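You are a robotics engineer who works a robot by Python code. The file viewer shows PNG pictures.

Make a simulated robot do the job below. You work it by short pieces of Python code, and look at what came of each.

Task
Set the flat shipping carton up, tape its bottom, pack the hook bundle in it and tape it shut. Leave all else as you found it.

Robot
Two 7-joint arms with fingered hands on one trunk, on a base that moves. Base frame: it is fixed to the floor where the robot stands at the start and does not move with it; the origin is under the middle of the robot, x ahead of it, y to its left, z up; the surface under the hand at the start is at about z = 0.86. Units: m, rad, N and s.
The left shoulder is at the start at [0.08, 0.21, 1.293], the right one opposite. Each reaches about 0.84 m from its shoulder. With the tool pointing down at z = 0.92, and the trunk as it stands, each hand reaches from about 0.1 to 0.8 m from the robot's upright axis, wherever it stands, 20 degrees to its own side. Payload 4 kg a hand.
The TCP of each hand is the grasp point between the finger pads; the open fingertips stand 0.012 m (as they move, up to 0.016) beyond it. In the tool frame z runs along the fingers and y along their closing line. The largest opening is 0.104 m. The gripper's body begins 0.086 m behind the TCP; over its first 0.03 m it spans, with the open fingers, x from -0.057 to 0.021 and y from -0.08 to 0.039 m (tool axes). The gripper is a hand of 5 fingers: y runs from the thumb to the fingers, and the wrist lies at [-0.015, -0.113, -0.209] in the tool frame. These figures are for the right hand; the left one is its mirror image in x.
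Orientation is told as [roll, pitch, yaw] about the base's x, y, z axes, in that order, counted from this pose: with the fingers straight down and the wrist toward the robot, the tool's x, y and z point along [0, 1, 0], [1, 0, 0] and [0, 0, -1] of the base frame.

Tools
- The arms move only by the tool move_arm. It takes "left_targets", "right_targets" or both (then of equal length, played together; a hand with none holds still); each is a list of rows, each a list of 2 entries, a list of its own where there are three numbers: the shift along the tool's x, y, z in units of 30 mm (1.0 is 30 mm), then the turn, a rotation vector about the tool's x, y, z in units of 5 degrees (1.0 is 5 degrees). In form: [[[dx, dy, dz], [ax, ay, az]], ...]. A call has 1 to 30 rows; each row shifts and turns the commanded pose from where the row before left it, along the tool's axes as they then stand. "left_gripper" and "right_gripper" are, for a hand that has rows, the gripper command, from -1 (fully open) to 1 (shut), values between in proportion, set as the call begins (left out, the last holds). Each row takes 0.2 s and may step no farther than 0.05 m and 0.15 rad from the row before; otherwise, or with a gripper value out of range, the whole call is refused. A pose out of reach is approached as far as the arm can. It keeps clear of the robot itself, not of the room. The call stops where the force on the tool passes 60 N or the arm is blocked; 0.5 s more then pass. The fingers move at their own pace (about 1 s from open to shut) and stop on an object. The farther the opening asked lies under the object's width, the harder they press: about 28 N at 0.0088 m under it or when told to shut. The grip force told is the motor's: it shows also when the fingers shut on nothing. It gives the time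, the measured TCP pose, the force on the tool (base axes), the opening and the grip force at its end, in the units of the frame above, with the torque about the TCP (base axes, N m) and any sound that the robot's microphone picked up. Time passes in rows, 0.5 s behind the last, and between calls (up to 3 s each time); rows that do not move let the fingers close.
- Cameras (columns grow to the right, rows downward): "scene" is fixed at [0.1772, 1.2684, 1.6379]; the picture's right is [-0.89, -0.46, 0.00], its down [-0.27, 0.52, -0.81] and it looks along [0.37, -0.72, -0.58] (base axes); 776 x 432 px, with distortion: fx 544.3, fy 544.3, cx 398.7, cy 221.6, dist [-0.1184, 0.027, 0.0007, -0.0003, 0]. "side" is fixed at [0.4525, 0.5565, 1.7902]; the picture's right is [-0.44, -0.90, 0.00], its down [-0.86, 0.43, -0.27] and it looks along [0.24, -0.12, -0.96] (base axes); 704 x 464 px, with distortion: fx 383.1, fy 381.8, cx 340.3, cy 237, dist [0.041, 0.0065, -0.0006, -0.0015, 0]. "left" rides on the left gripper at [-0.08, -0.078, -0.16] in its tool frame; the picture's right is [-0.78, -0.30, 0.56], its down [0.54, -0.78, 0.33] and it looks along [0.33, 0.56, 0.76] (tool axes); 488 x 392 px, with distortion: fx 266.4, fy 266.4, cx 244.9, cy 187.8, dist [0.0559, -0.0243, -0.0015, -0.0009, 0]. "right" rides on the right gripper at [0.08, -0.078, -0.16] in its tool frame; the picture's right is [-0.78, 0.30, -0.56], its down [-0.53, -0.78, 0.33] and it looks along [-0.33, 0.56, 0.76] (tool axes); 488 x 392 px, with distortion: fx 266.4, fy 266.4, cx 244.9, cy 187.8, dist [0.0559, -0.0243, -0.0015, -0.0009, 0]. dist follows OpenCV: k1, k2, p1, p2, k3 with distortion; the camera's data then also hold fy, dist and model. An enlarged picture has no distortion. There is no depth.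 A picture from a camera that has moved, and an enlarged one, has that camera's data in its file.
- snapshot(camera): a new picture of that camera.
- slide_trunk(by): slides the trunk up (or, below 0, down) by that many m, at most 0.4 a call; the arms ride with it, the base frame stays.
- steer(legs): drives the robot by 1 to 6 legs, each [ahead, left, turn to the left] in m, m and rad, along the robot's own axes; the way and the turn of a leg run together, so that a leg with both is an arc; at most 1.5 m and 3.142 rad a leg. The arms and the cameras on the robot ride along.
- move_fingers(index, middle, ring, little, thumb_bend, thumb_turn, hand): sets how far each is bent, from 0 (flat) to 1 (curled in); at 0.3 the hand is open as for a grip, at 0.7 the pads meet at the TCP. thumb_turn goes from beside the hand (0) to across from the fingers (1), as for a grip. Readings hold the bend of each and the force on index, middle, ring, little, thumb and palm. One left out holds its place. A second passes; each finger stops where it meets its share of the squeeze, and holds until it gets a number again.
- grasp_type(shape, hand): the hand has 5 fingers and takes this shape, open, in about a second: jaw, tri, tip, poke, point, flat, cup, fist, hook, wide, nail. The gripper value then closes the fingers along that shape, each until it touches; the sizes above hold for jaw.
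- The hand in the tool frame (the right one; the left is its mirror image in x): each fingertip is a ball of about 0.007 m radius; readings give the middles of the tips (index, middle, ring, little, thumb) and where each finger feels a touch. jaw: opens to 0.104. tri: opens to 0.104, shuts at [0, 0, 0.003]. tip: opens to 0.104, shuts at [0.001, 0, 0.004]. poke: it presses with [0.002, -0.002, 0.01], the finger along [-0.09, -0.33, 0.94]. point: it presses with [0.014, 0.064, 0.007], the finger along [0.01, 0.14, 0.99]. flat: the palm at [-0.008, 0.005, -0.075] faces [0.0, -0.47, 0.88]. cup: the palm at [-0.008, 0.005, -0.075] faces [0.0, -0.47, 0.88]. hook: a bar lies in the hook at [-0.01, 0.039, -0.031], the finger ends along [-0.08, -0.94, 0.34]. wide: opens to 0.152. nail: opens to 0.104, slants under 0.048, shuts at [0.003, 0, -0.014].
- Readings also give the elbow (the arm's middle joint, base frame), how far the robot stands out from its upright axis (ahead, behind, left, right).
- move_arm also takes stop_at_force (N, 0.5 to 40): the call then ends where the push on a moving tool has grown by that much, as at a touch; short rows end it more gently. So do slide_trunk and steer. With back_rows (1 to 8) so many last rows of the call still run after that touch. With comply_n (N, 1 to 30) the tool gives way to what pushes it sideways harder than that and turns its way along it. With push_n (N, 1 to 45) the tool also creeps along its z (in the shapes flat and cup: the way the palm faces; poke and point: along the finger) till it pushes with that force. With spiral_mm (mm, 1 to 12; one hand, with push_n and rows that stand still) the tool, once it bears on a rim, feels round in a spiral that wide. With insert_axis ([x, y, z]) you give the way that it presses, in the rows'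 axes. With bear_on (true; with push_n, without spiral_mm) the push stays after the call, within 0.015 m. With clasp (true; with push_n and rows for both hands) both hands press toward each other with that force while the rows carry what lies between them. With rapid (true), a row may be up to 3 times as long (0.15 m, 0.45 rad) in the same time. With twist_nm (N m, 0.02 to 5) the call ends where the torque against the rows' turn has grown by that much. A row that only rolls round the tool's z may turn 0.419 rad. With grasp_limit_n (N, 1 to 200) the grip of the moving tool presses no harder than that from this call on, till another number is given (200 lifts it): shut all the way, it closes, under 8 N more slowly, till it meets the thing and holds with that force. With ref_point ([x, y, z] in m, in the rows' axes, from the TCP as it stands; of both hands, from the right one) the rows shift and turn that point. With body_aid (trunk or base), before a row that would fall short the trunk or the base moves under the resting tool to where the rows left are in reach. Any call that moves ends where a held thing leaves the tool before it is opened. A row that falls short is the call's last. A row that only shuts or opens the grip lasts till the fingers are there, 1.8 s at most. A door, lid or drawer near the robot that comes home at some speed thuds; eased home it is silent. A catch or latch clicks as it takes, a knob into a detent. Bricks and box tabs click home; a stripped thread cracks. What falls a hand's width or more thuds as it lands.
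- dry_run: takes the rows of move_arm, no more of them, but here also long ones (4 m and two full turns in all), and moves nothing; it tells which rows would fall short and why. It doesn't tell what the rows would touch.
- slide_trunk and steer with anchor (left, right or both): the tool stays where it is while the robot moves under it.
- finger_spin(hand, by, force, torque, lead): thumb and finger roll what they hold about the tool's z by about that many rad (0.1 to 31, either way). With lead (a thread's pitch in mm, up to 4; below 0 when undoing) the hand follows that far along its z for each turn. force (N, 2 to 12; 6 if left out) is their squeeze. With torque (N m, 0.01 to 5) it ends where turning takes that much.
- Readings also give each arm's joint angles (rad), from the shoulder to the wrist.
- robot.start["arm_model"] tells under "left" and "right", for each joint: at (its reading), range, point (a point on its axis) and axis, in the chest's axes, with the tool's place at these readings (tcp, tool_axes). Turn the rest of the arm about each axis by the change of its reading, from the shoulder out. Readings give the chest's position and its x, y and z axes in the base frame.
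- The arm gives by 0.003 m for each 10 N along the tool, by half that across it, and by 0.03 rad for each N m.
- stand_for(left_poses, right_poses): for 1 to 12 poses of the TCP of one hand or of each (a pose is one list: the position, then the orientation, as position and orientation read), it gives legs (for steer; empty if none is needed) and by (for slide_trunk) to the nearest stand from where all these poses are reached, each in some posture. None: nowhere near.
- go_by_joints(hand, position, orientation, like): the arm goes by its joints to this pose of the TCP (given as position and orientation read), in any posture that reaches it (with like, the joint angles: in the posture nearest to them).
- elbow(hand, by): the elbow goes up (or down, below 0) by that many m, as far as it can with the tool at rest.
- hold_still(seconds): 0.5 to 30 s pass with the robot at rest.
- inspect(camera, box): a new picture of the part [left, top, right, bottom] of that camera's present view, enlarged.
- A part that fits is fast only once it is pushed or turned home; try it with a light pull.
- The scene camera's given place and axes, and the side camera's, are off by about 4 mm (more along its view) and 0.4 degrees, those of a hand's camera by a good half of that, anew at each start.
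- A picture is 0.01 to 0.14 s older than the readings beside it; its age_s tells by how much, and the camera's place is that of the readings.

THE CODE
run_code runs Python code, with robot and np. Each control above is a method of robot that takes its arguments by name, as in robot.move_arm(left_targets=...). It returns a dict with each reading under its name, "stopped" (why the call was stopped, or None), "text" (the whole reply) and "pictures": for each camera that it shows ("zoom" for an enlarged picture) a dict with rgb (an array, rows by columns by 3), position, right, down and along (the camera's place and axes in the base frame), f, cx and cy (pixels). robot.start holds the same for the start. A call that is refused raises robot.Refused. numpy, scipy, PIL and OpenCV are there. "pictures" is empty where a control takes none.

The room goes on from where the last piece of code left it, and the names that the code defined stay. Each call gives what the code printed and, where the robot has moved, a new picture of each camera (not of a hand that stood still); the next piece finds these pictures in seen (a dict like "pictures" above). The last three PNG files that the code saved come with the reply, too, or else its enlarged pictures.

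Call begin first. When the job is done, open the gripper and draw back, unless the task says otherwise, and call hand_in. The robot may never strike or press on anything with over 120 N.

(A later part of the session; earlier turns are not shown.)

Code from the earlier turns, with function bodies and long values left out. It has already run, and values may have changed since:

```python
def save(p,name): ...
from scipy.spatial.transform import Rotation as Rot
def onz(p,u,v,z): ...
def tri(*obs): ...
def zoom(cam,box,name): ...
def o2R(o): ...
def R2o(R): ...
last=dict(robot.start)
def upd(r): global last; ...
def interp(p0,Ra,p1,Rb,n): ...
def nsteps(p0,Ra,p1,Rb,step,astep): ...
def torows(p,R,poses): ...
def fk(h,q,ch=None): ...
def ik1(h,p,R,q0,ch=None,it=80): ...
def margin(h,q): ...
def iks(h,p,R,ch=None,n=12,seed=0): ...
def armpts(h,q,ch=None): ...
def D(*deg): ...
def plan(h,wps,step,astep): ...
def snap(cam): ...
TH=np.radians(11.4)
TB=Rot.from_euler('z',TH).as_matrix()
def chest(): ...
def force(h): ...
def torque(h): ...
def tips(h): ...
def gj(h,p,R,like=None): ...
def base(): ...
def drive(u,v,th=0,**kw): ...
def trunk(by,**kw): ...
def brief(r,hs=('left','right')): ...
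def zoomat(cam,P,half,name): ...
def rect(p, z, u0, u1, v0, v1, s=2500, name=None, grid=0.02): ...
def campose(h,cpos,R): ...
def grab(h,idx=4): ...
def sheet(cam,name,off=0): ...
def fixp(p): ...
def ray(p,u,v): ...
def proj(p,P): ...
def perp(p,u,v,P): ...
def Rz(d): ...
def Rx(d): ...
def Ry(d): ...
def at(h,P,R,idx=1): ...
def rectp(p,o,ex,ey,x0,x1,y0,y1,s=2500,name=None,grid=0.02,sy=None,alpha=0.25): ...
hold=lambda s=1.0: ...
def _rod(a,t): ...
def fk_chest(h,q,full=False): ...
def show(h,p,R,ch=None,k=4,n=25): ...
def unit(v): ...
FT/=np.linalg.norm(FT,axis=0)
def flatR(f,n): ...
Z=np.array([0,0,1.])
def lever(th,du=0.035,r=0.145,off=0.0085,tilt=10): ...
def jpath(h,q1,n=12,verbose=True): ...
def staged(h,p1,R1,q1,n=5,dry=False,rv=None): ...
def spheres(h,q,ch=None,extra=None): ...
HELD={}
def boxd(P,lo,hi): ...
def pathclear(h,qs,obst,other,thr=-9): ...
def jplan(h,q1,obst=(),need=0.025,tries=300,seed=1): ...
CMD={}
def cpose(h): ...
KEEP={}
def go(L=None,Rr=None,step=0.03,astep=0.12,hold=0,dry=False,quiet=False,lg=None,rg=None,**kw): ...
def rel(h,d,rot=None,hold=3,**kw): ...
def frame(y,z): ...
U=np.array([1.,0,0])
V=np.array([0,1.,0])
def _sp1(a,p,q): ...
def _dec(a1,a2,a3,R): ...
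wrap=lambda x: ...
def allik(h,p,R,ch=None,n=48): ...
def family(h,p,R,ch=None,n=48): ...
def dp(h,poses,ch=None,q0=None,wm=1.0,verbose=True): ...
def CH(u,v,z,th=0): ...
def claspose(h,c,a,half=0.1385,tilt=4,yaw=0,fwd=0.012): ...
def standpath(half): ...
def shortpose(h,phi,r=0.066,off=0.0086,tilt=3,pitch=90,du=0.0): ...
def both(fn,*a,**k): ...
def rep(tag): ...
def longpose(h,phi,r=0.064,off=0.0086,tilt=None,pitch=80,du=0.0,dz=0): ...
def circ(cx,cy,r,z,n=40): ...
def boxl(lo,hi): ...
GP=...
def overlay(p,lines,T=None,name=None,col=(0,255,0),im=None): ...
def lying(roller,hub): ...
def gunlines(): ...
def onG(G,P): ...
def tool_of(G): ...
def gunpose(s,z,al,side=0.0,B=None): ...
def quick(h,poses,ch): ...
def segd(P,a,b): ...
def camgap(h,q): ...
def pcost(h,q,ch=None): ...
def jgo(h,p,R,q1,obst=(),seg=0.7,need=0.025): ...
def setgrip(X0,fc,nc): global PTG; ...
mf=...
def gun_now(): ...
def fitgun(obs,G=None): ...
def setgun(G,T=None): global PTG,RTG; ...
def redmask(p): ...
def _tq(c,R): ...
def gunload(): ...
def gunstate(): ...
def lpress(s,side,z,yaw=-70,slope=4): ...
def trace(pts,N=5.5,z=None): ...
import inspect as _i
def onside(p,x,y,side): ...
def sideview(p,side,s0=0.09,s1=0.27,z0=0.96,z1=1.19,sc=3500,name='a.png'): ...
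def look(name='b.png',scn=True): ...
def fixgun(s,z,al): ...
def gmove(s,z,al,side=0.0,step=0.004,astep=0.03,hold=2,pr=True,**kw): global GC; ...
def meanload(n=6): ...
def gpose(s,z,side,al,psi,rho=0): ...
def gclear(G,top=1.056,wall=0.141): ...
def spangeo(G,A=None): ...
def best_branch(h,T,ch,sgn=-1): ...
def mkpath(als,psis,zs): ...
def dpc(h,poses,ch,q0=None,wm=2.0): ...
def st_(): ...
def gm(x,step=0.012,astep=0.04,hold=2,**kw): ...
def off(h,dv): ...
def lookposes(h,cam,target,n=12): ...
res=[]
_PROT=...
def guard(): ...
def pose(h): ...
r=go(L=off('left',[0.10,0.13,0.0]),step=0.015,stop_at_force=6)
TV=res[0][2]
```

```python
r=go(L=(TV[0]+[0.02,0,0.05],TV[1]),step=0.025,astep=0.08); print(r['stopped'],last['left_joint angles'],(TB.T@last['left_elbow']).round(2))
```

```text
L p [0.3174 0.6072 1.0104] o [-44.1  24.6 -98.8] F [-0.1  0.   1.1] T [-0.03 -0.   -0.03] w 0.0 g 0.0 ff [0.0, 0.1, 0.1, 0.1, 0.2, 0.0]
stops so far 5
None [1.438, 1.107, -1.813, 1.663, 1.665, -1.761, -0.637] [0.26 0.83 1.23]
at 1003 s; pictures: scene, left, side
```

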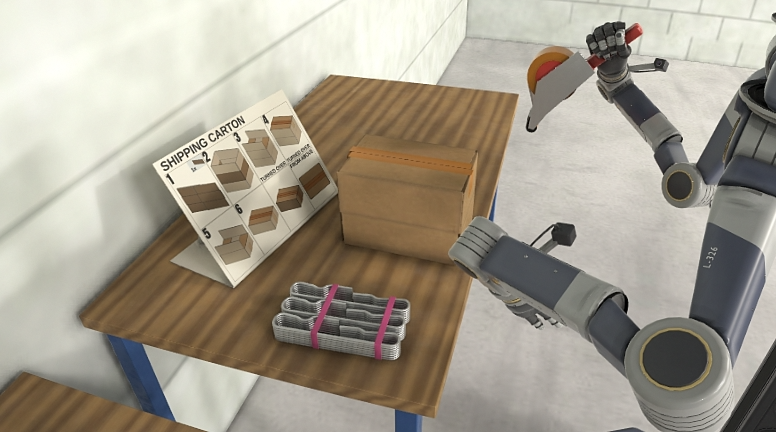

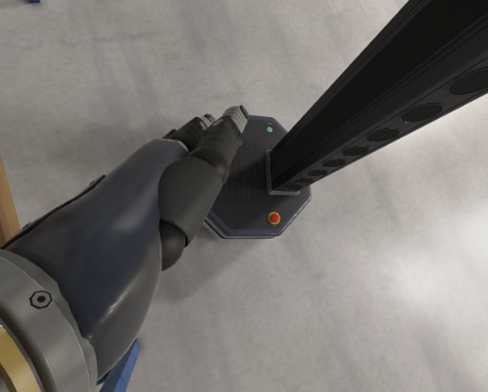

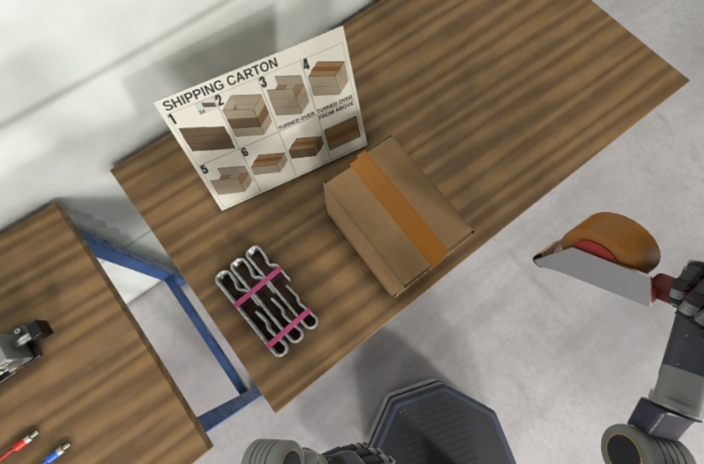

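```python
r=go(L=(np.array([0.38,0.52,1.15]),D(-20,0,-70)),step=0.025,astep=0.08)
mf('right',index=1,middle=1,ring=1,little=1,thumb_bend=1)
print(last['right_finger forces'],last['right_bend'])
t_=last['time_s']; CMD.clear()
r=drive(0.0,0.20,base()[2]); print(chest()[0],pose('left')[0],pose('right')[0],last['stops so far'],last['time_s']-t_)
```

```text
L p [0.3782 0.5193 1.1509] o [-20.2  -0.3 -70.2] F [-0.1  0.8  1.3] T [ 0.01 -0.    0.04] w 0.0 g 0.0 ff [0.0, 0.0, 0.0, 0.1, 0.0, 0.1]
stops so far 5
[0.91, 0.94, 0.92, 0.9, 0.84, 0.91] [31.8, 10.0, 10.7, 15.5, 19.9, 61.1] [ 0.1 -0.2 -4.1] [ 0.28  0.38 -0.01] None
[31.8, 10.0, 10.7, 15.5, 19.9, 61.1] [0.91, 0.94, 0.92, 0.9, 0.84, 0.91]
base [-0.0026  0.2213 -0.349 ] stopped in leg 1: the robot was blocked (no touch is felt but through what it carries); the commanded pose is now the measured one
[0.0011 0.2192 1.3587] [0.3775 0.3322 1.1499] [ 0.303  -0.0633  1.3257] 6 3.300000000000068
at 1011 s; pictures: scene, right, left, side
```

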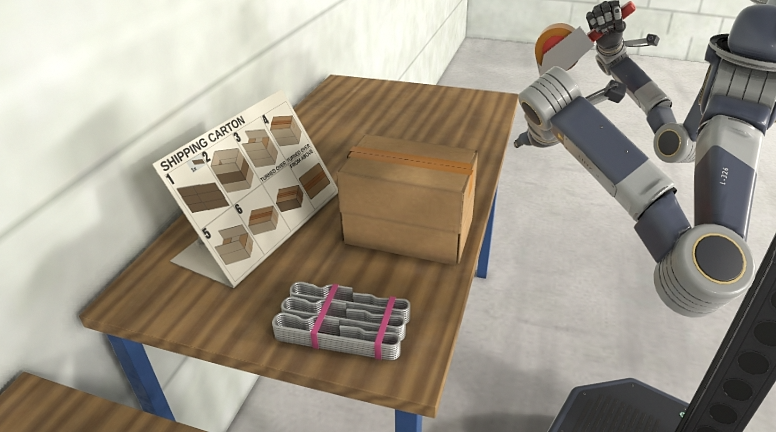

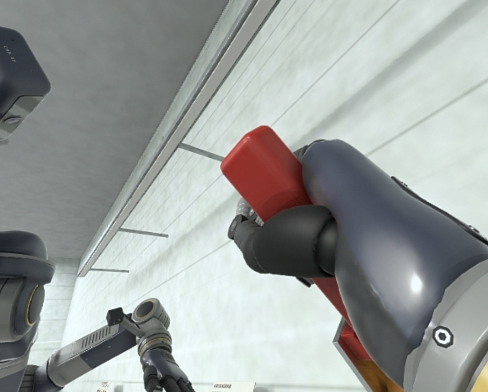

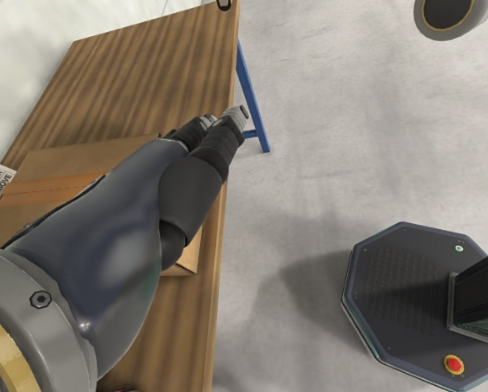

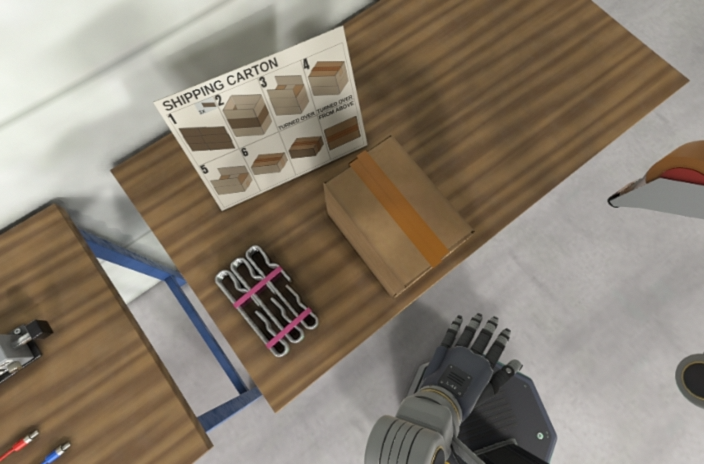

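```python
CMD.clear()
go(Rr=off('right',[-0.02,-0.05,0.04]),step=0.02,quiet=True); print(gun_now()[0])
t_=last['time_s']
r=upd(robot.steer(legs=[[0,0,float(-base()[2])]])); print(r['stopped'],base(),chest()[0],last['stops so far'],last['time_s']-t_)
```

```text
[ 0.4542 -0.1706  1.1814]
None (np.float64(-0.0017526317092759678), np.float64(0.21998649568119324), np.float64(0.003032465272646445)) [0.0012 0.2212 1.3528] 6 1.3000000000000682
at 1013 s; pictures: scene, right, left, side
```

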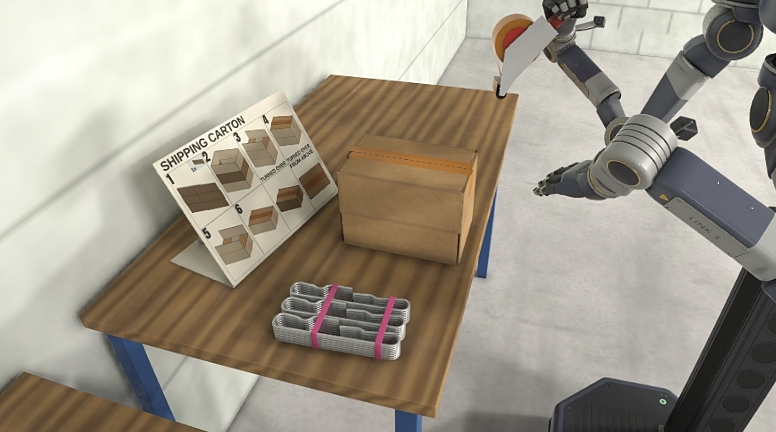

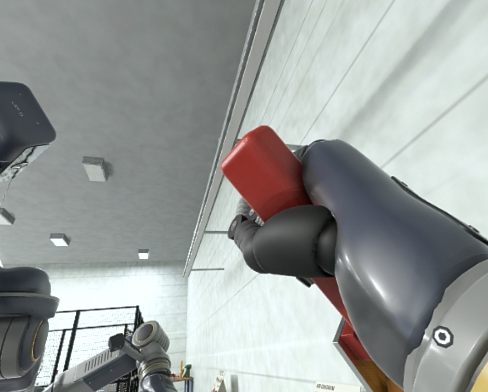

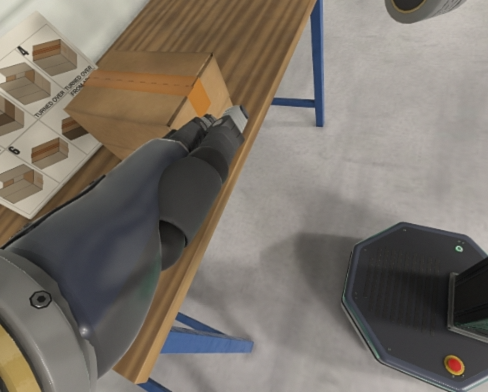

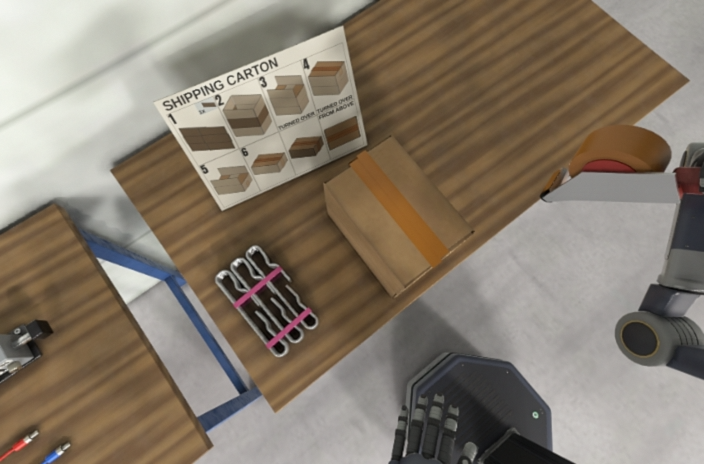

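```python
Gc=gun_now()
p1=zoomat('scene',onG(Gc,[0.12,0.03,0]),70,'a.png')
p3=zoomat('side',onG(Gc,[0.09,0.03,0]),85,'c.png')
for p_ in (p1,p3): print({k_:proj(p_,onG(Gc,GP[k_]))[0].round(0) for k_ in ('roller2','blade2','blade','plA','plB','hend')})
GL=(np.array([0.70,-0.26,0.888]),np.stack([-U,V,-Z],1))
TLd=tool_of(GL); TLu=(TLd[0]+[0,0,0.12],TLd[1])
rs_=[]
for u_ in (-0.05,0.03,0.1):
  for v_ in (-0.15,-0.05,0.05,0.13,0.22):
    for z_ in (1.25,1.35,1.44):
        c_,q_=best_branch('right',TLd,CH(u_,v_,z_))
        if q_ is not None: rs_.append((round(c_,2),u_,v_,z_,q_.round(2)))
rs_.sort(key=lambda r:r[0]); print(*rs_[:8],sep='\n'); print(last['right_joint angles'])
```

```text
{'roller2': array([278., 273.]), 'blade2': array([271., 240.]), 'blade': array([258., 221.]), 'plA': array([437.,  40.]), 'plB': array([477., 104.]), 'hend': array([587., -32.])}
{'roller2': array([255., 284.]), 'blade2': array([266., 260.]), 'blade': array([297., 199.]), 'plA': array([628., 241.]), 'plB': array([623., 317.]), 'hend': array([989., 274.])}
(np.float64(0.31), 0.03, -0.15, 1.35, array([ 0.45,  0.57, -0.98,  0.88,  1.27, -1.38, -1.8 ]))
(np.float64(0.33), 0.1, -0.15, 1.35, array([ 0.8 ,  0.36, -1.2 ,  1.19,  1.11, -1.43, -1.74]))
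(np.float64(0.35), 0.03, -0.15, 1.25, array([ 0.68,  0.79, -1.38,  1.22,  1.54, -1.37, -1.5 ]))
(np.float64(0.35), 0.1, -0.15, 1.25, array([ 0.96,  0.62, -1.51,  1.51,  1.37, -1.42, -1.42]))
(np.float64(0.35), 0.1, -0.05, 1.44, array([ 0.67,  0.4 , -0.81,  0.71,  1.02, -1.43, -2.21]))
(np.float64(0.36), 0.03, -0.05, 1.35, array([ 0.68,  0.63, -1.06,  0.82,  1.3 , -1.5 , -1.98]))
(np.float64(0.36), 0.1, -0.15, 1.44, array([ 0.56,  0.42, -1.16,  0.77,  1.3 , -1.19, -1.98]))
(np.float64(0.38), -0.05, -0.15, 1.25, array([ 0.33,  0.86, -0.94,  0.78,  1.43, -1.5 , -1.69]))
[0.093, 0.552, 0.609, 1.525, 2.255, -1.784, -0.22]
at 1013 s; pictures: a.png, c.png
```

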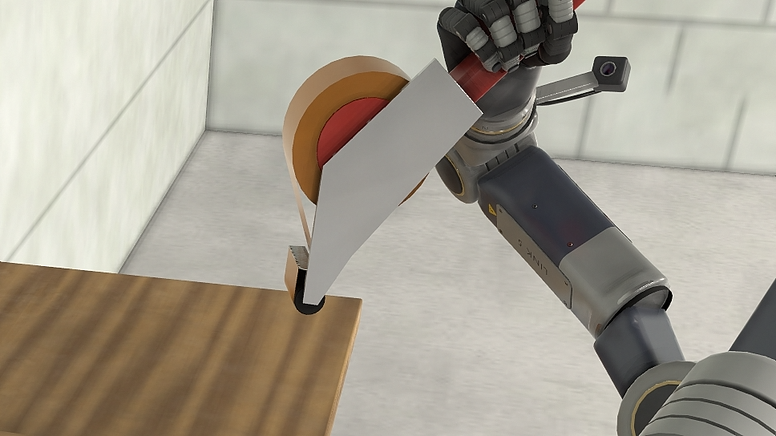

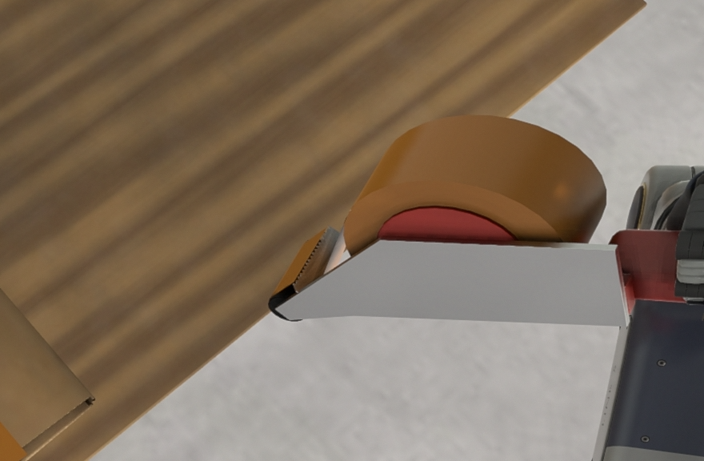

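```python
Gn=fitgun([(p1,'plA',436,58),(p1,'plB',482,110),(p1,'roller2',311,299),(p1,'blade',290,246),(p3,'plA',617,249),(p3,'plB',627,326),(p3,'roller2',287,307),(p3,'blade',326,228)])
setgun(Gn)
TLd=tool_of(GL); TLu=(TLd[0]+[0,0,0.12],TLd[1])
CMD.clear(); r=drive(0.03,-0.05,0); print(last['stops so far'])
print(pose('right')[0],gun_now()[0])
Tm=tool_of((np.array([0.60,-0.27,1.12]),Rot.from_matrix(gun_now()[1]).as_matrix()))
from scipy.spatial.transform import Slerp
def gpath(Ga,Gb,n):
    sl=Slerp([0,1],Rot.from_matrix([Ga[1],Gb[1]])); return [(Ga[0]+(Gb[0]-Ga[0])*t,sl(t).as_matrix()) for t in np.linspace(0,1,n+1)[1:]]
WP=[tool_of(g) for g in gpath(gun_now(),(GL[0]+[0,0,0.12],GL[1]),6)]
c_,Q_=dpc('right',[pose('right')]+WP+[TLd],chest(),np.array(last['right_joint angles'])); print(c_,Q_.round(2) if Q_ is not None else None)
go(Rr=WP+[TLd],dry=True);
```

```text
rms mm 1.48 shift [-0.0093 -0.0081 -0.0109] rot deg [-4.6  8.7 -3.5]
PTG [0.2502 0.0297 0.0643] rot [ -5.4   6.7 -27.5]
base [ 0.0298 -0.0301  0.    ] stopped in leg 1: the robot was blocked (no touch is felt but through what it carries); the commanded pose is now the measured one
7
[ 0.4089 -0.2455  1.3641] [ 0.5618 -0.2635  1.1545]
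10.12464748377431 [[ 0.85  0.53 -0.47  1.51  2.64 -1.54 -0.52]
 [ 0.9   0.61 -0.65  1.43  2.57 -1.73 -0.71]
 [ 1.    0.76 -0.97  1.36  2.52 -1.81 -0.99]
 [ 1.02  0.91 -1.24  1.3   2.43 -1.82 -1.28]
 [ 0.98  1.05 -1.48  1.23  2.33 -1.74 -1.55]
 [ 0.91  1.1  -1.6   1.16  2.15 -1.64 -1.71]
 [ 0.81  1.13 -1.73  1.07  1.99 -1.49 -1.84]
 [ 0.61  0.91 -1.65  0.62  1.89 -1.43 -2.13]]
['every row is in reach']
at 1017 s; pictures: scene, right, left, side
```

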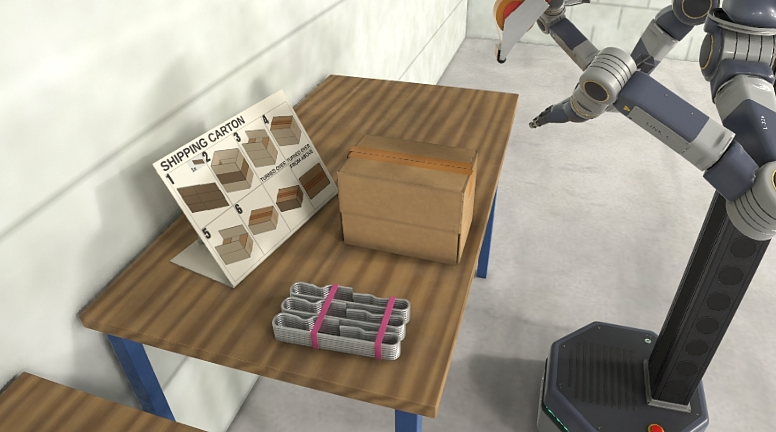

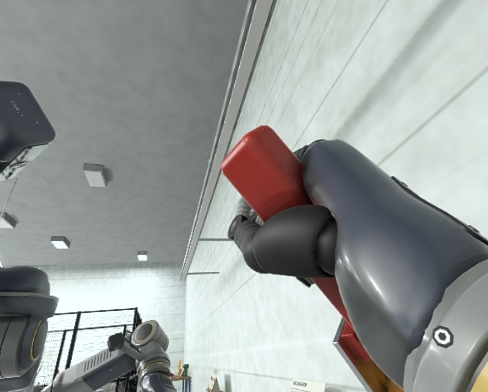

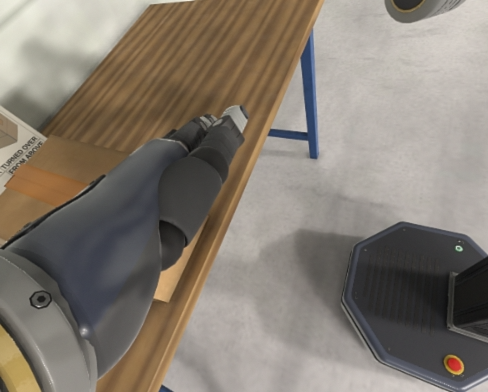

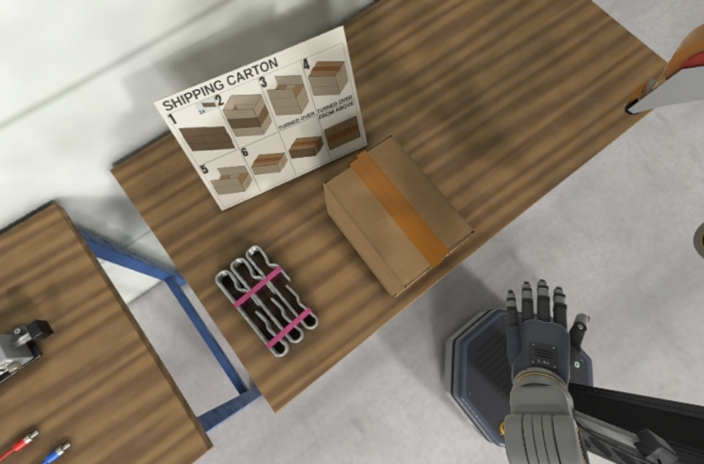

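```python
print((TLd[0]+np.array(last['right_fingertips'])@TLd[1].T).round(3))
CMD.clear()
r=go(Rr=WP,step=0.025,astep=0.07,hold=2); print(r['stopped'],last['right_joint angles'],(TB.T@last['right_elbow']).round(2))
Gc=gun_now()
p1=zoomat('scene',onG(Gc,[0.12,0.03,0]),55,'a.png')
p3=zoomat('side',onG(Gc,[0.12,0.03,0]),75,'c.png')
for p_,n_ in ((p1,'a.png'),(p3,'c.png')):
    print({k_:proj(p_,onG(Gc,GP[k_]))[0].round(0) for k_ in ('roller','roller2','blade2','blade','hub','plA','plB','hend')}); overlay(p_,gunlines(),Gc,n_)
```

```text
[[ 0.452 -0.238  0.869]
 [ 0.47  -0.242  0.867]
 [ 0.486 -0.239  0.867]
 [ 0.495 -0.231  0.869]
 [ 0.435 -0.221  0.841]]
R p [ 0.4503 -0.23    0.944 ] o [  5.4  -6.3 117.3] F [-0.5  0.3 -4. ] T [-0.09  0.54  0.01] w 0.0219 g 71.6 ff [31.0, 10.0, 11.2, 15.9, 17.8, 56.8]
stops so far 7
None [0.815, 0.923, -1.372, 1.086, 1.627, -1.688, -1.777] [ 0.25 -0.43  1.17]
{'roller': array([233., 157.]), 'roller2': array([230., 222.]), 'blade2': array([236., 235.]), 'blade': array([240., 173.]), 'hub': array([362., 200.]), 'plA': array([458., 293.]), 'plB': array([467., 260.]), 'hend': array([628., 253.])}
{'roller': array([290.,  78.]), 'roller2': array([256., 119.]), 'blade2': array([244., 144.]), 'blade': array([276., 106.]), 'hub': array([342., 219.]), 'plA': array([363., 338.]), 'plB': array([416., 295.]), 'hend': array([541., 406.])}
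at 1023 s; pictures: scene, right, side, a.png, c.png
```

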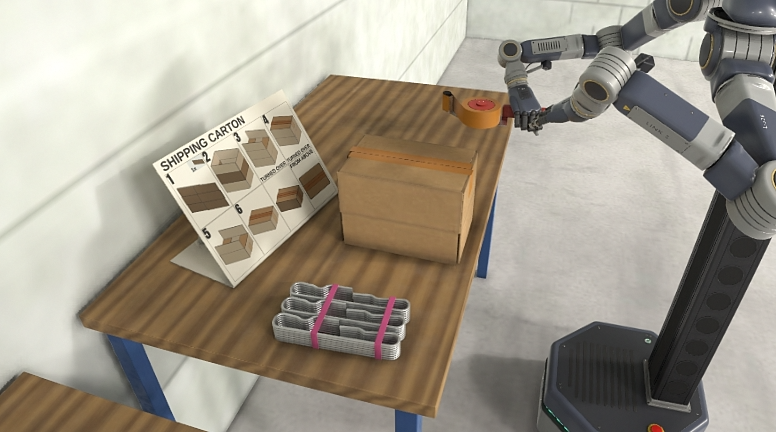

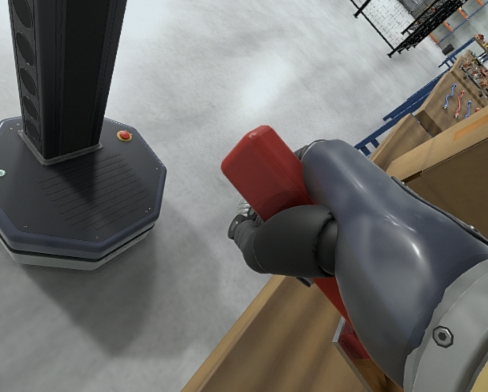

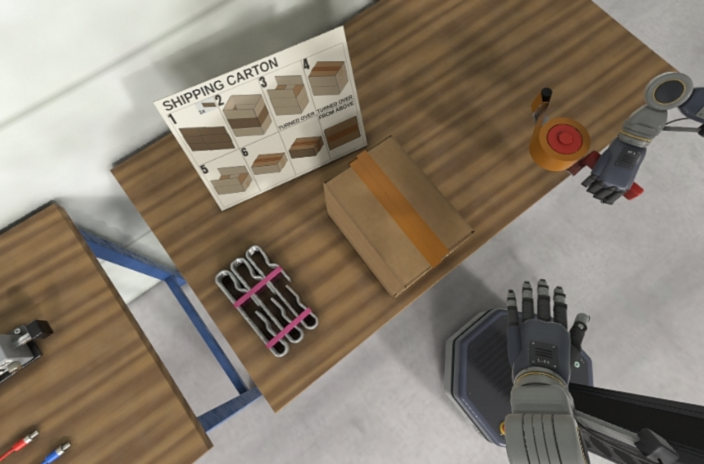

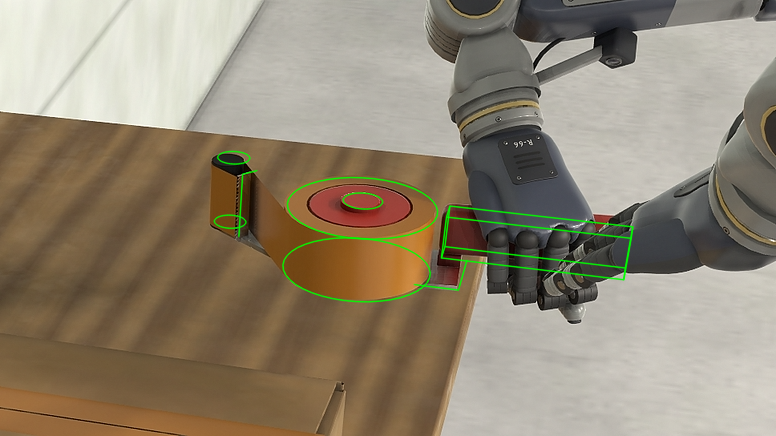

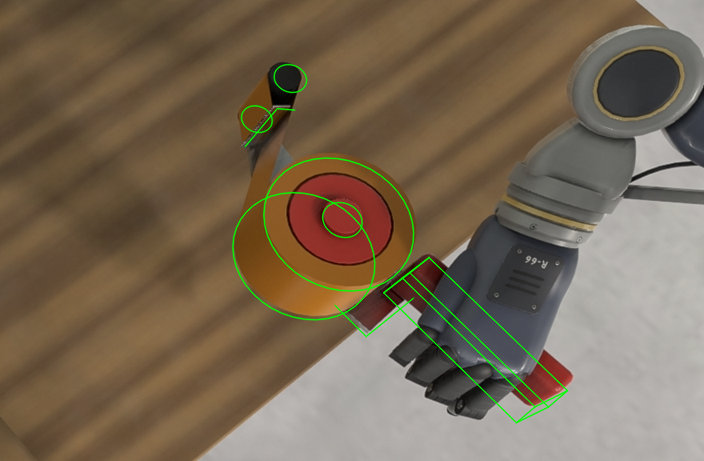

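```python
r=go(Rr=(TLd[0]+[0,0,0.015],TLd[1]),step=0.012,hold=2)
KEEP['right']=True
for dz_ in (0.008,0.004,0.0,-0.003,-0.006):
    r=go(Rr=(TLd[0]+[0,0,dz_],TLd[1]),step=0.002,hold=3,quiet=True); print(dz_,force('right').round(1),torque('right').round(2),gun_now()[0].round(4),r.get('heard'))
    if force('right')[2]>-0.3: break
Gc=gun_now()
p1=zoomat('scene',onG(Gc,[0.12,0.03,0]),55,'a.png'); overlay(p1,gunlines(),Gc,'a.png');
```

```text
R p [ 0.45   -0.2317  0.8402] o [  5.3  -6.4 117.3] F [-0.1 -0.4 -2.7] T [-0.08  0.58  0.01] w 0.0219 g 71.3 ff [31.1, 10.1, 11.3, 16.0, 17.8, 56.6]
stops so far 7
0.008 [ 1.   0.4 -4.4] [-0.08  0.57 -0.02] [ 0.7007 -0.2592  0.899 ] None
0.004 [ 0.5 -0.  -5.7] [-0.08  0.56 -0.01] [ 0.6996 -0.2601  0.8932] None
0.0 [ 0.6 -0.1 -2.5] [0.02 0.33 0.  ] [ 0.7009 -0.2593  0.8913] None
-0.003 [ 0.3 -0.1  1. ] [0.12 0.14 0.05] [ 0.6993 -0.2585  0.8924] None
at 1030 s; pictures: scene, right, side, a.png
```

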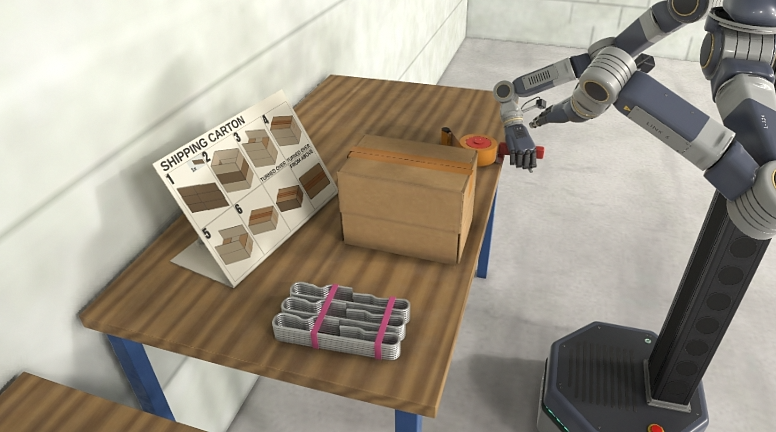

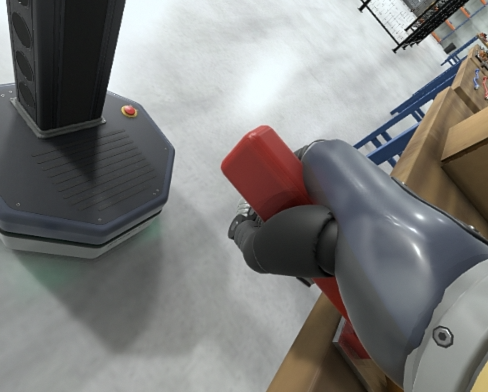

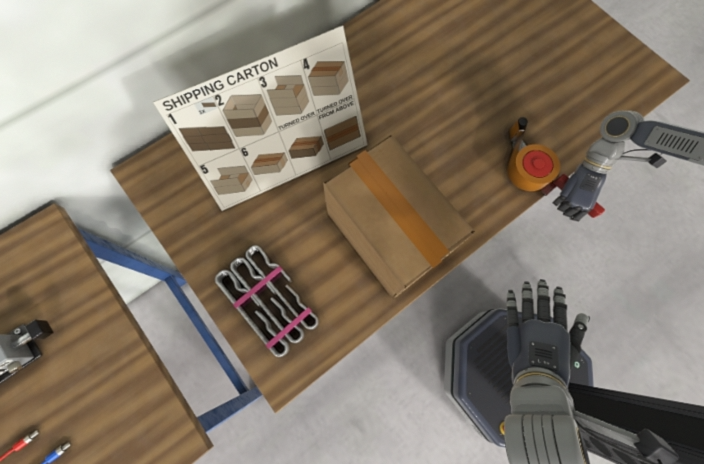

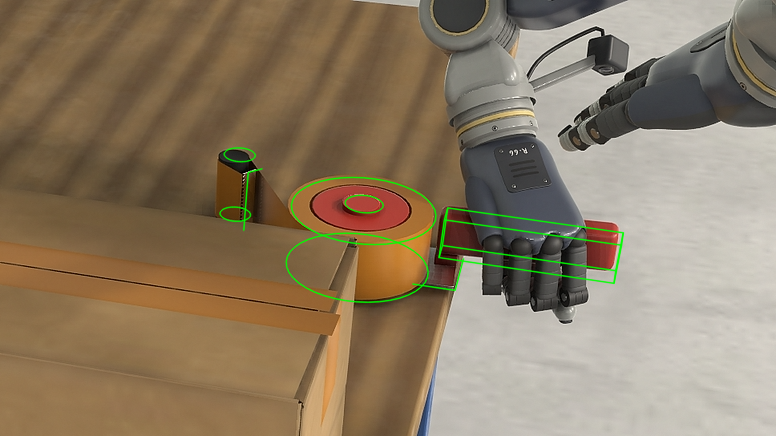

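```python
mf('right',thumb_bend=0.6)
mf('right',index=0.78,middle=0.78,ring=0.78,little=0.78)
mf('right',thumb_bend=0.3)
mf('right',index=0.35,middle=0.35,ring=0.35,little=0.35)
print(np.round(tips('right'),3))
p1=zoomat('scene',onG(Gc,[0.12,0.03,0]),55,'a.png'); overlay(p1,gunlines(),Gc,'a.png')
p3=zoomat('side',onG(Gc,[0.12,0.03,0]),70,'c.png'); overlay(p3,gunlines(),Gc,'c.png');
```

```text
[0.92, 0.94, 0.93, 0.9, 0.49, 1.0] [17.6, 10.1, 10.7, 15.1, 0.0, 53.2] [-0.1  1.6  3.7] [0.1  0.12 0.09] None
[0.81, 0.8, 0.79, 0.78, 0.56, 1.0] [0.0, 0.0, 0.0, 0.0, 0.0, 5.3] [0.1 0.7 5. ] [-0.04 -0.1   0.04] None
[0.78, 0.78, 0.78, 0.78, 0.3, 1.0] [0.0, 0.2, 0.0, 0.0, 0.1, 8.6] [-1.8  1.   9.1] [ 0.02 -0.44  0.01] None
[0.35, 0.35, 0.35, 0.46, 0.35, 1.0] [0.0, 0.0, 0.0, 0.0, 0.0, 8.3] [-1.7  1.   8.8] [ 0.01 -0.41  0.  ] None
[[ 0.421 -0.185  0.829]
 [ 0.436 -0.177  0.826]
 [ 0.451 -0.17   0.829]
 [ 0.471 -0.174  0.84 ]
 [ 0.494 -0.271  0.818]]
at 1037 s; pictures: scene, right, side, a.png, c.png
```

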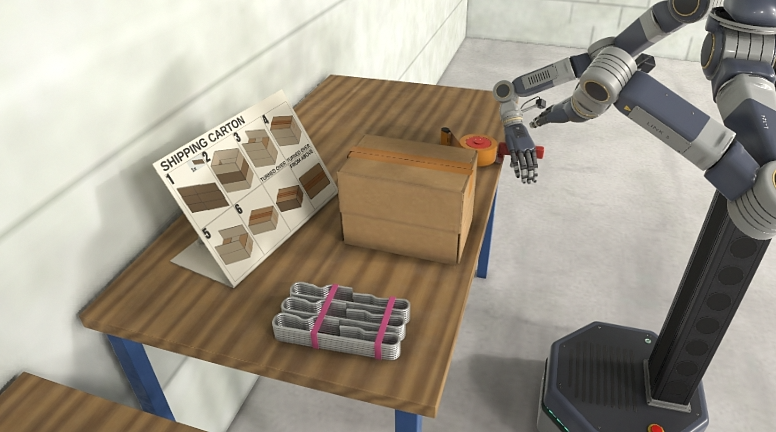

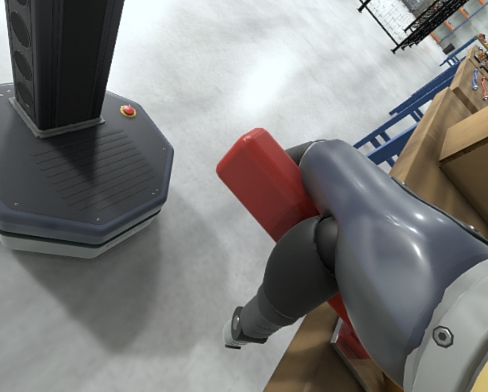

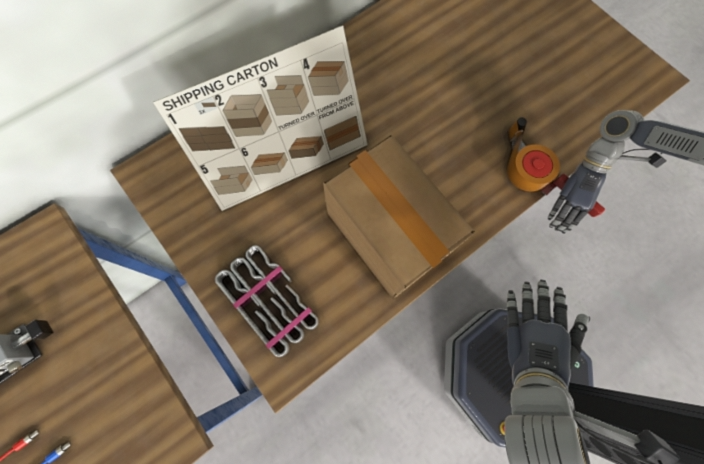

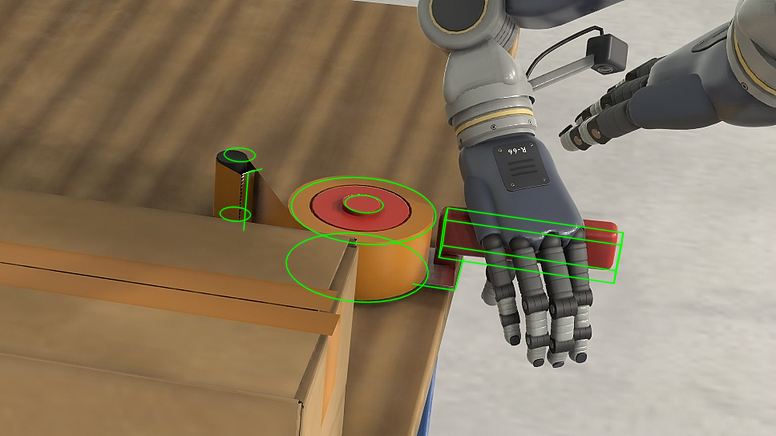

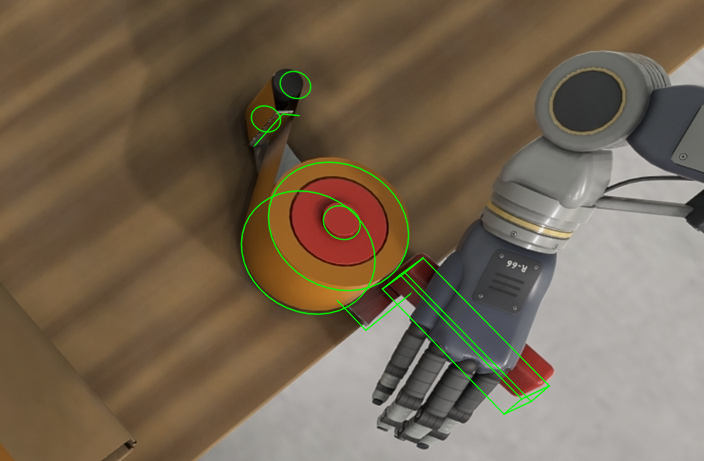

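```python
r=go(Rr=off('right',[0,0,0.012]),step=0.002,hold=2)
r=go(Rr=off('right',[0,0,0.10]),step=0.01,stop_at_force=4)
KEEP['right']=False; HELD['right']=[]
p1=zoomat('scene',onG(Gc,[0.12,0.03,0]),55,'a.png'); overlay(p1,gunlines(),Gc,'a.png')
p3=zoomat('side',onG(Gc,[0.12,0.03,0]),70,'c.png'); overlay(p3,gunlines(),Gc,'c.png');
```

```text
R p [ 0.4529 -0.2295  0.8359] o [  5.2  -6.5 117.3] F [ 0.6  0.2 -0.2] T [0.   0.02 0.01] w 0.0965 g 0.0 ff [0.1, 0.1, 0.0, 0.1, 0.0, 0.0]
stops so far 7
R p [ 0.4501 -0.2289  0.9349] o [  5.   -6.6 117.4] F [-0.1 -0.1  0.9] T [-0.01  0.02  0.03] w 0.0965 g 0.0 ff [0.0, 0.1, 0.0, 0.0, 0.0, 0.0]
stops so far 7
at 1043 s; pictures: scene, right, side, a.png, c.png
```

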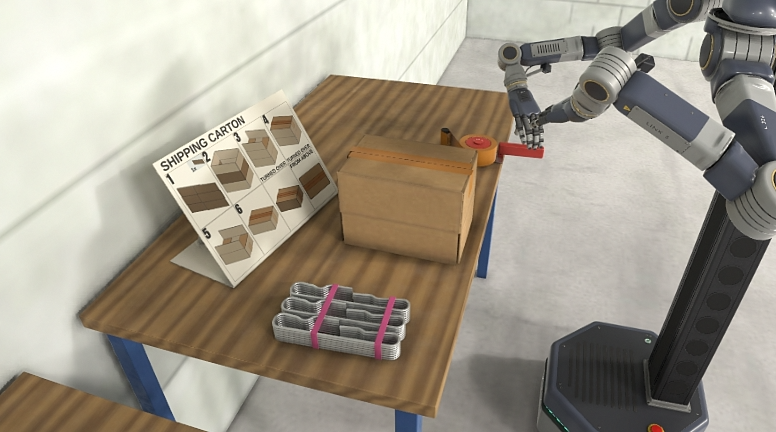

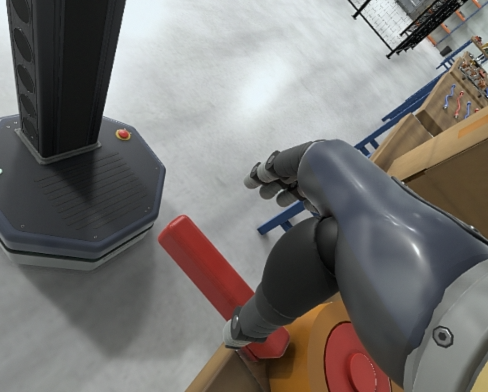

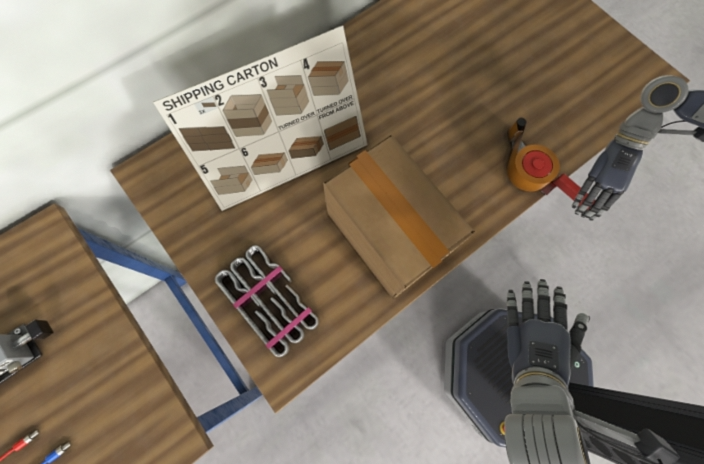

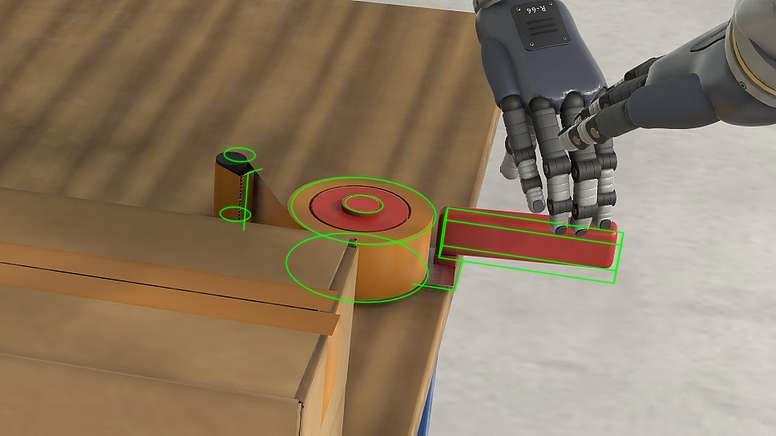

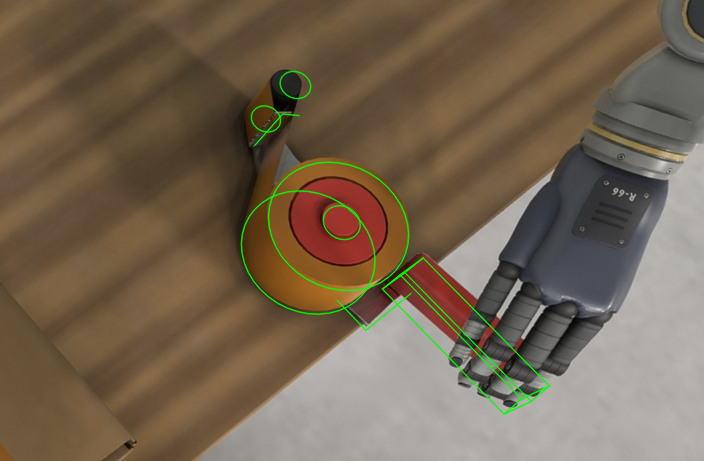

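```python
CMD.clear()
go(Rr=off('right',[-0.03,0,0.14]),step=0.025,quiet=True)
r=upd(robot.grasp_type(shape='flat',hand='right'))
r=drive(0.04,0.21,0); print(last['stops so far'])
C0=np.array([0.694,0.1925,1.008])
def cl(h,c,a,half=0.0855,yaw=0): return claspose(h,c,a,half,4,yaw,0.012)
SEQ=[(C0,0,0.125),(C0,0,0.0855),(C0+[0,0,0.085],0,0.0855),(C0+[0.01,0.01,0.085],45,0.0855),(C0+[0.02,0.02,0.05],90,0.0855),(np.array([0.715,0.215,0.997]),90,0.0855),(np.array([0.715,0.215,0.997]),90,0.125),(np.array([0.715,0.215,0.997]),45,0.125),(np.array([0.715,0.215,0.997]),0,0.0855),(np.array([0.70,0.225,1.04]),45,0.0855),(np.array([0.687,0.24,0.98]),90,0.0855),(np.array([0.687,0.24,0.903]),90,0.0855)]
for u_,z_ in ((0.04,1.22),(0.04,1.28),(0.04,1.35),(0.1,1.28),(0.1,1.35),(0.16,1.35)):
    print(u_,z_,[round(quick(h_,[cl(h_,*x_) for x_ in SEQ],CH(u_,0.21,z_)),1) for h_ in ('left','right')])
```

```text
base [0.0341 0.2092 0.005 ] None
7
0.04 1.22 [99, 99]
0.04 1.28 [np.float64(19.9), np.float64(21.4)]
0.04 1.35 [99, 99]
0.1 1.28 [np.float64(12.5), np.float64(12.0)]
0.1 1.35 [np.float64(13.4), np.float64(11.5)]
0.16 1.35 [np.float64(16.7), np.float64(16.4)]
at 1048 s; pictures: scene, right, left, side
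```

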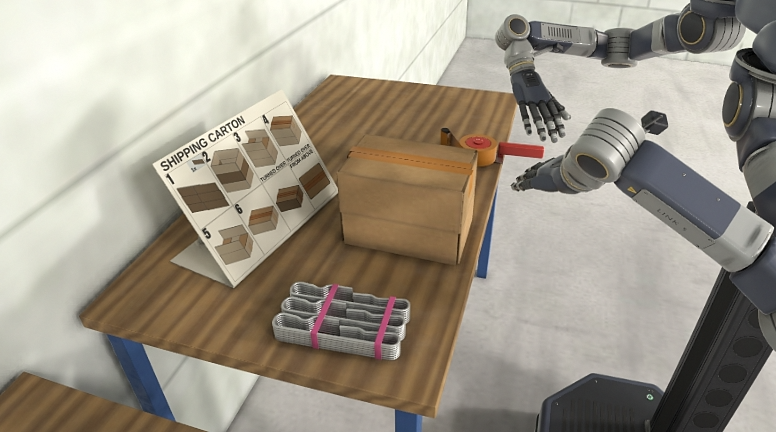

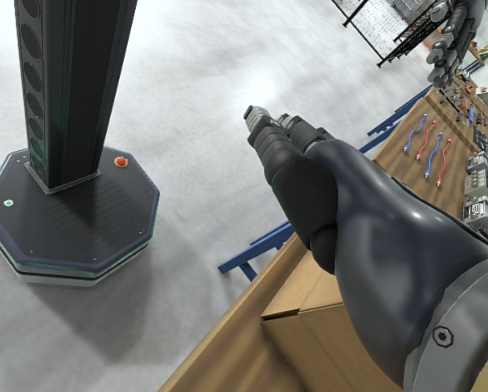

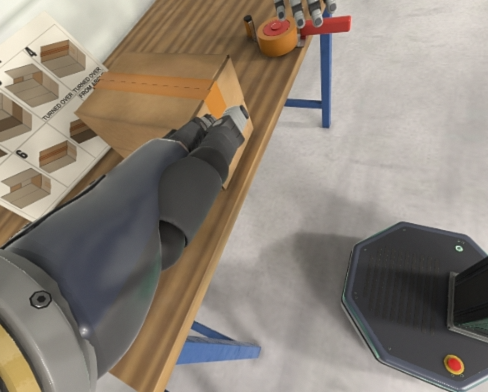

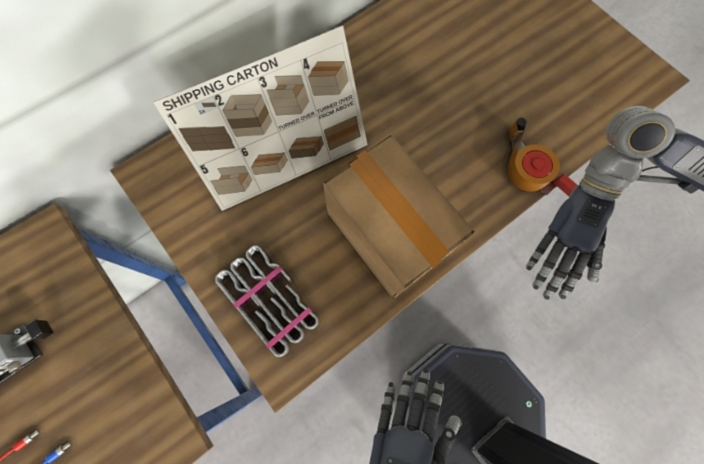

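```python
r=drive(0.10,0.21,0); trunk(1.31-chest()[0][2])
PRE=(C0+[-0.06,0,0.08],0,0.16)
QQ={}
for h_ in ('left','right'):
    print(h_,last[h_+'_joint angles'])
    QQ[h_]=dp(h_,[cl(h_,*x_) for x_ in [PRE]+SEQ[:6]])
go(**both(cl,*PRE),dry=True);
```

```text
base [ 0.1051  0.2111 -0.001 ] None
chest [0.1065 0.2118 1.3088] None
left [1.604, 1.14, -1.326, 2.03, 1.857, -1.518, -0.346]
left total 10.09
   [ 1.54  0.92 -2.3   2.    1.63  0.39  0.63] m 0.27 elbow [0.18 0.67 1.14]
   [ 1.37  0.59 -2.1   1.6   1.08  0.31  1.03] m 0.47 elbow [0.2  0.6  1.07]
   [ 1.47  0.34 -2.05  1.58  0.66  0.16  1.22] m 0.39 elbow [0.18 0.53 1.03]
   [ 1.49  0.28 -1.93  1.84  0.33 -0.16  1.51] m 0.37 elbow [0.17 0.51 1.02]
   [ 0.69  0.96 -1.16  1.83  0.84 -1.16  2.23] m 0.73 elbow [0.36 0.59 1.13]
   [ 0.28  1.33 -0.91  0.87  1.4  -1.64  2.07] m 0.36 elbow [0.46 0.51 1.22]
   [ 0.28  1.21 -0.92  0.85  1.33 -1.57  1.99] m 0.44 elbow [0.45 0.51 1.19]
right [0.956, 1.121, -1.354, 1.447, 1.868, -1.789, -1.471]
right total 9.66
   [ 1.64  0.97 -2.28  1.98  1.31  0.32  1.  ] m 0.23 elbow [ 0.15 -0.25  1.15]
   [ 1.39  0.71 -2.13  1.59  1.    0.36  1.22] m 0.44 elbow [ 0.2  -0.2   1.09]
   [ 1.44  0.5  -2.07  1.59  0.8   0.23  1.22] m 0.43 elbow [ 0.18 -0.15  1.05]
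   [ 1.5   0.44 -1.94  1.85  0.32 -0.1   1.67] m 0.37 elbow [ 0.17 -0.14  1.04]
   [ 0.74  0.97 -1.18  1.84  0.88 -1.15  2.19] m 0.73 elbow [ 0.35 -0.18  1.13]
   [ 0.27  1.34 -0.96  0.86  1.43 -1.62  2.07] m 0.38 elbow [ 0.46 -0.09  1.23]
   [ 0.27  1.25 -1.01  0.84  1.41 -1.52  2.01] m 0.49 elbow [ 0.45 -0.09  1.2 ]
['right hand would fall short: row 22 (row 22: joint 1, 5 at its end (1 is at the shoulder); short by 0.002 m and 0.07 rad; another posture of the arm reaches the last pose; with body_aid the robot looks for a place from which the rows are in reach)']
at 1051 s; pictures: scene, right, left, side
```

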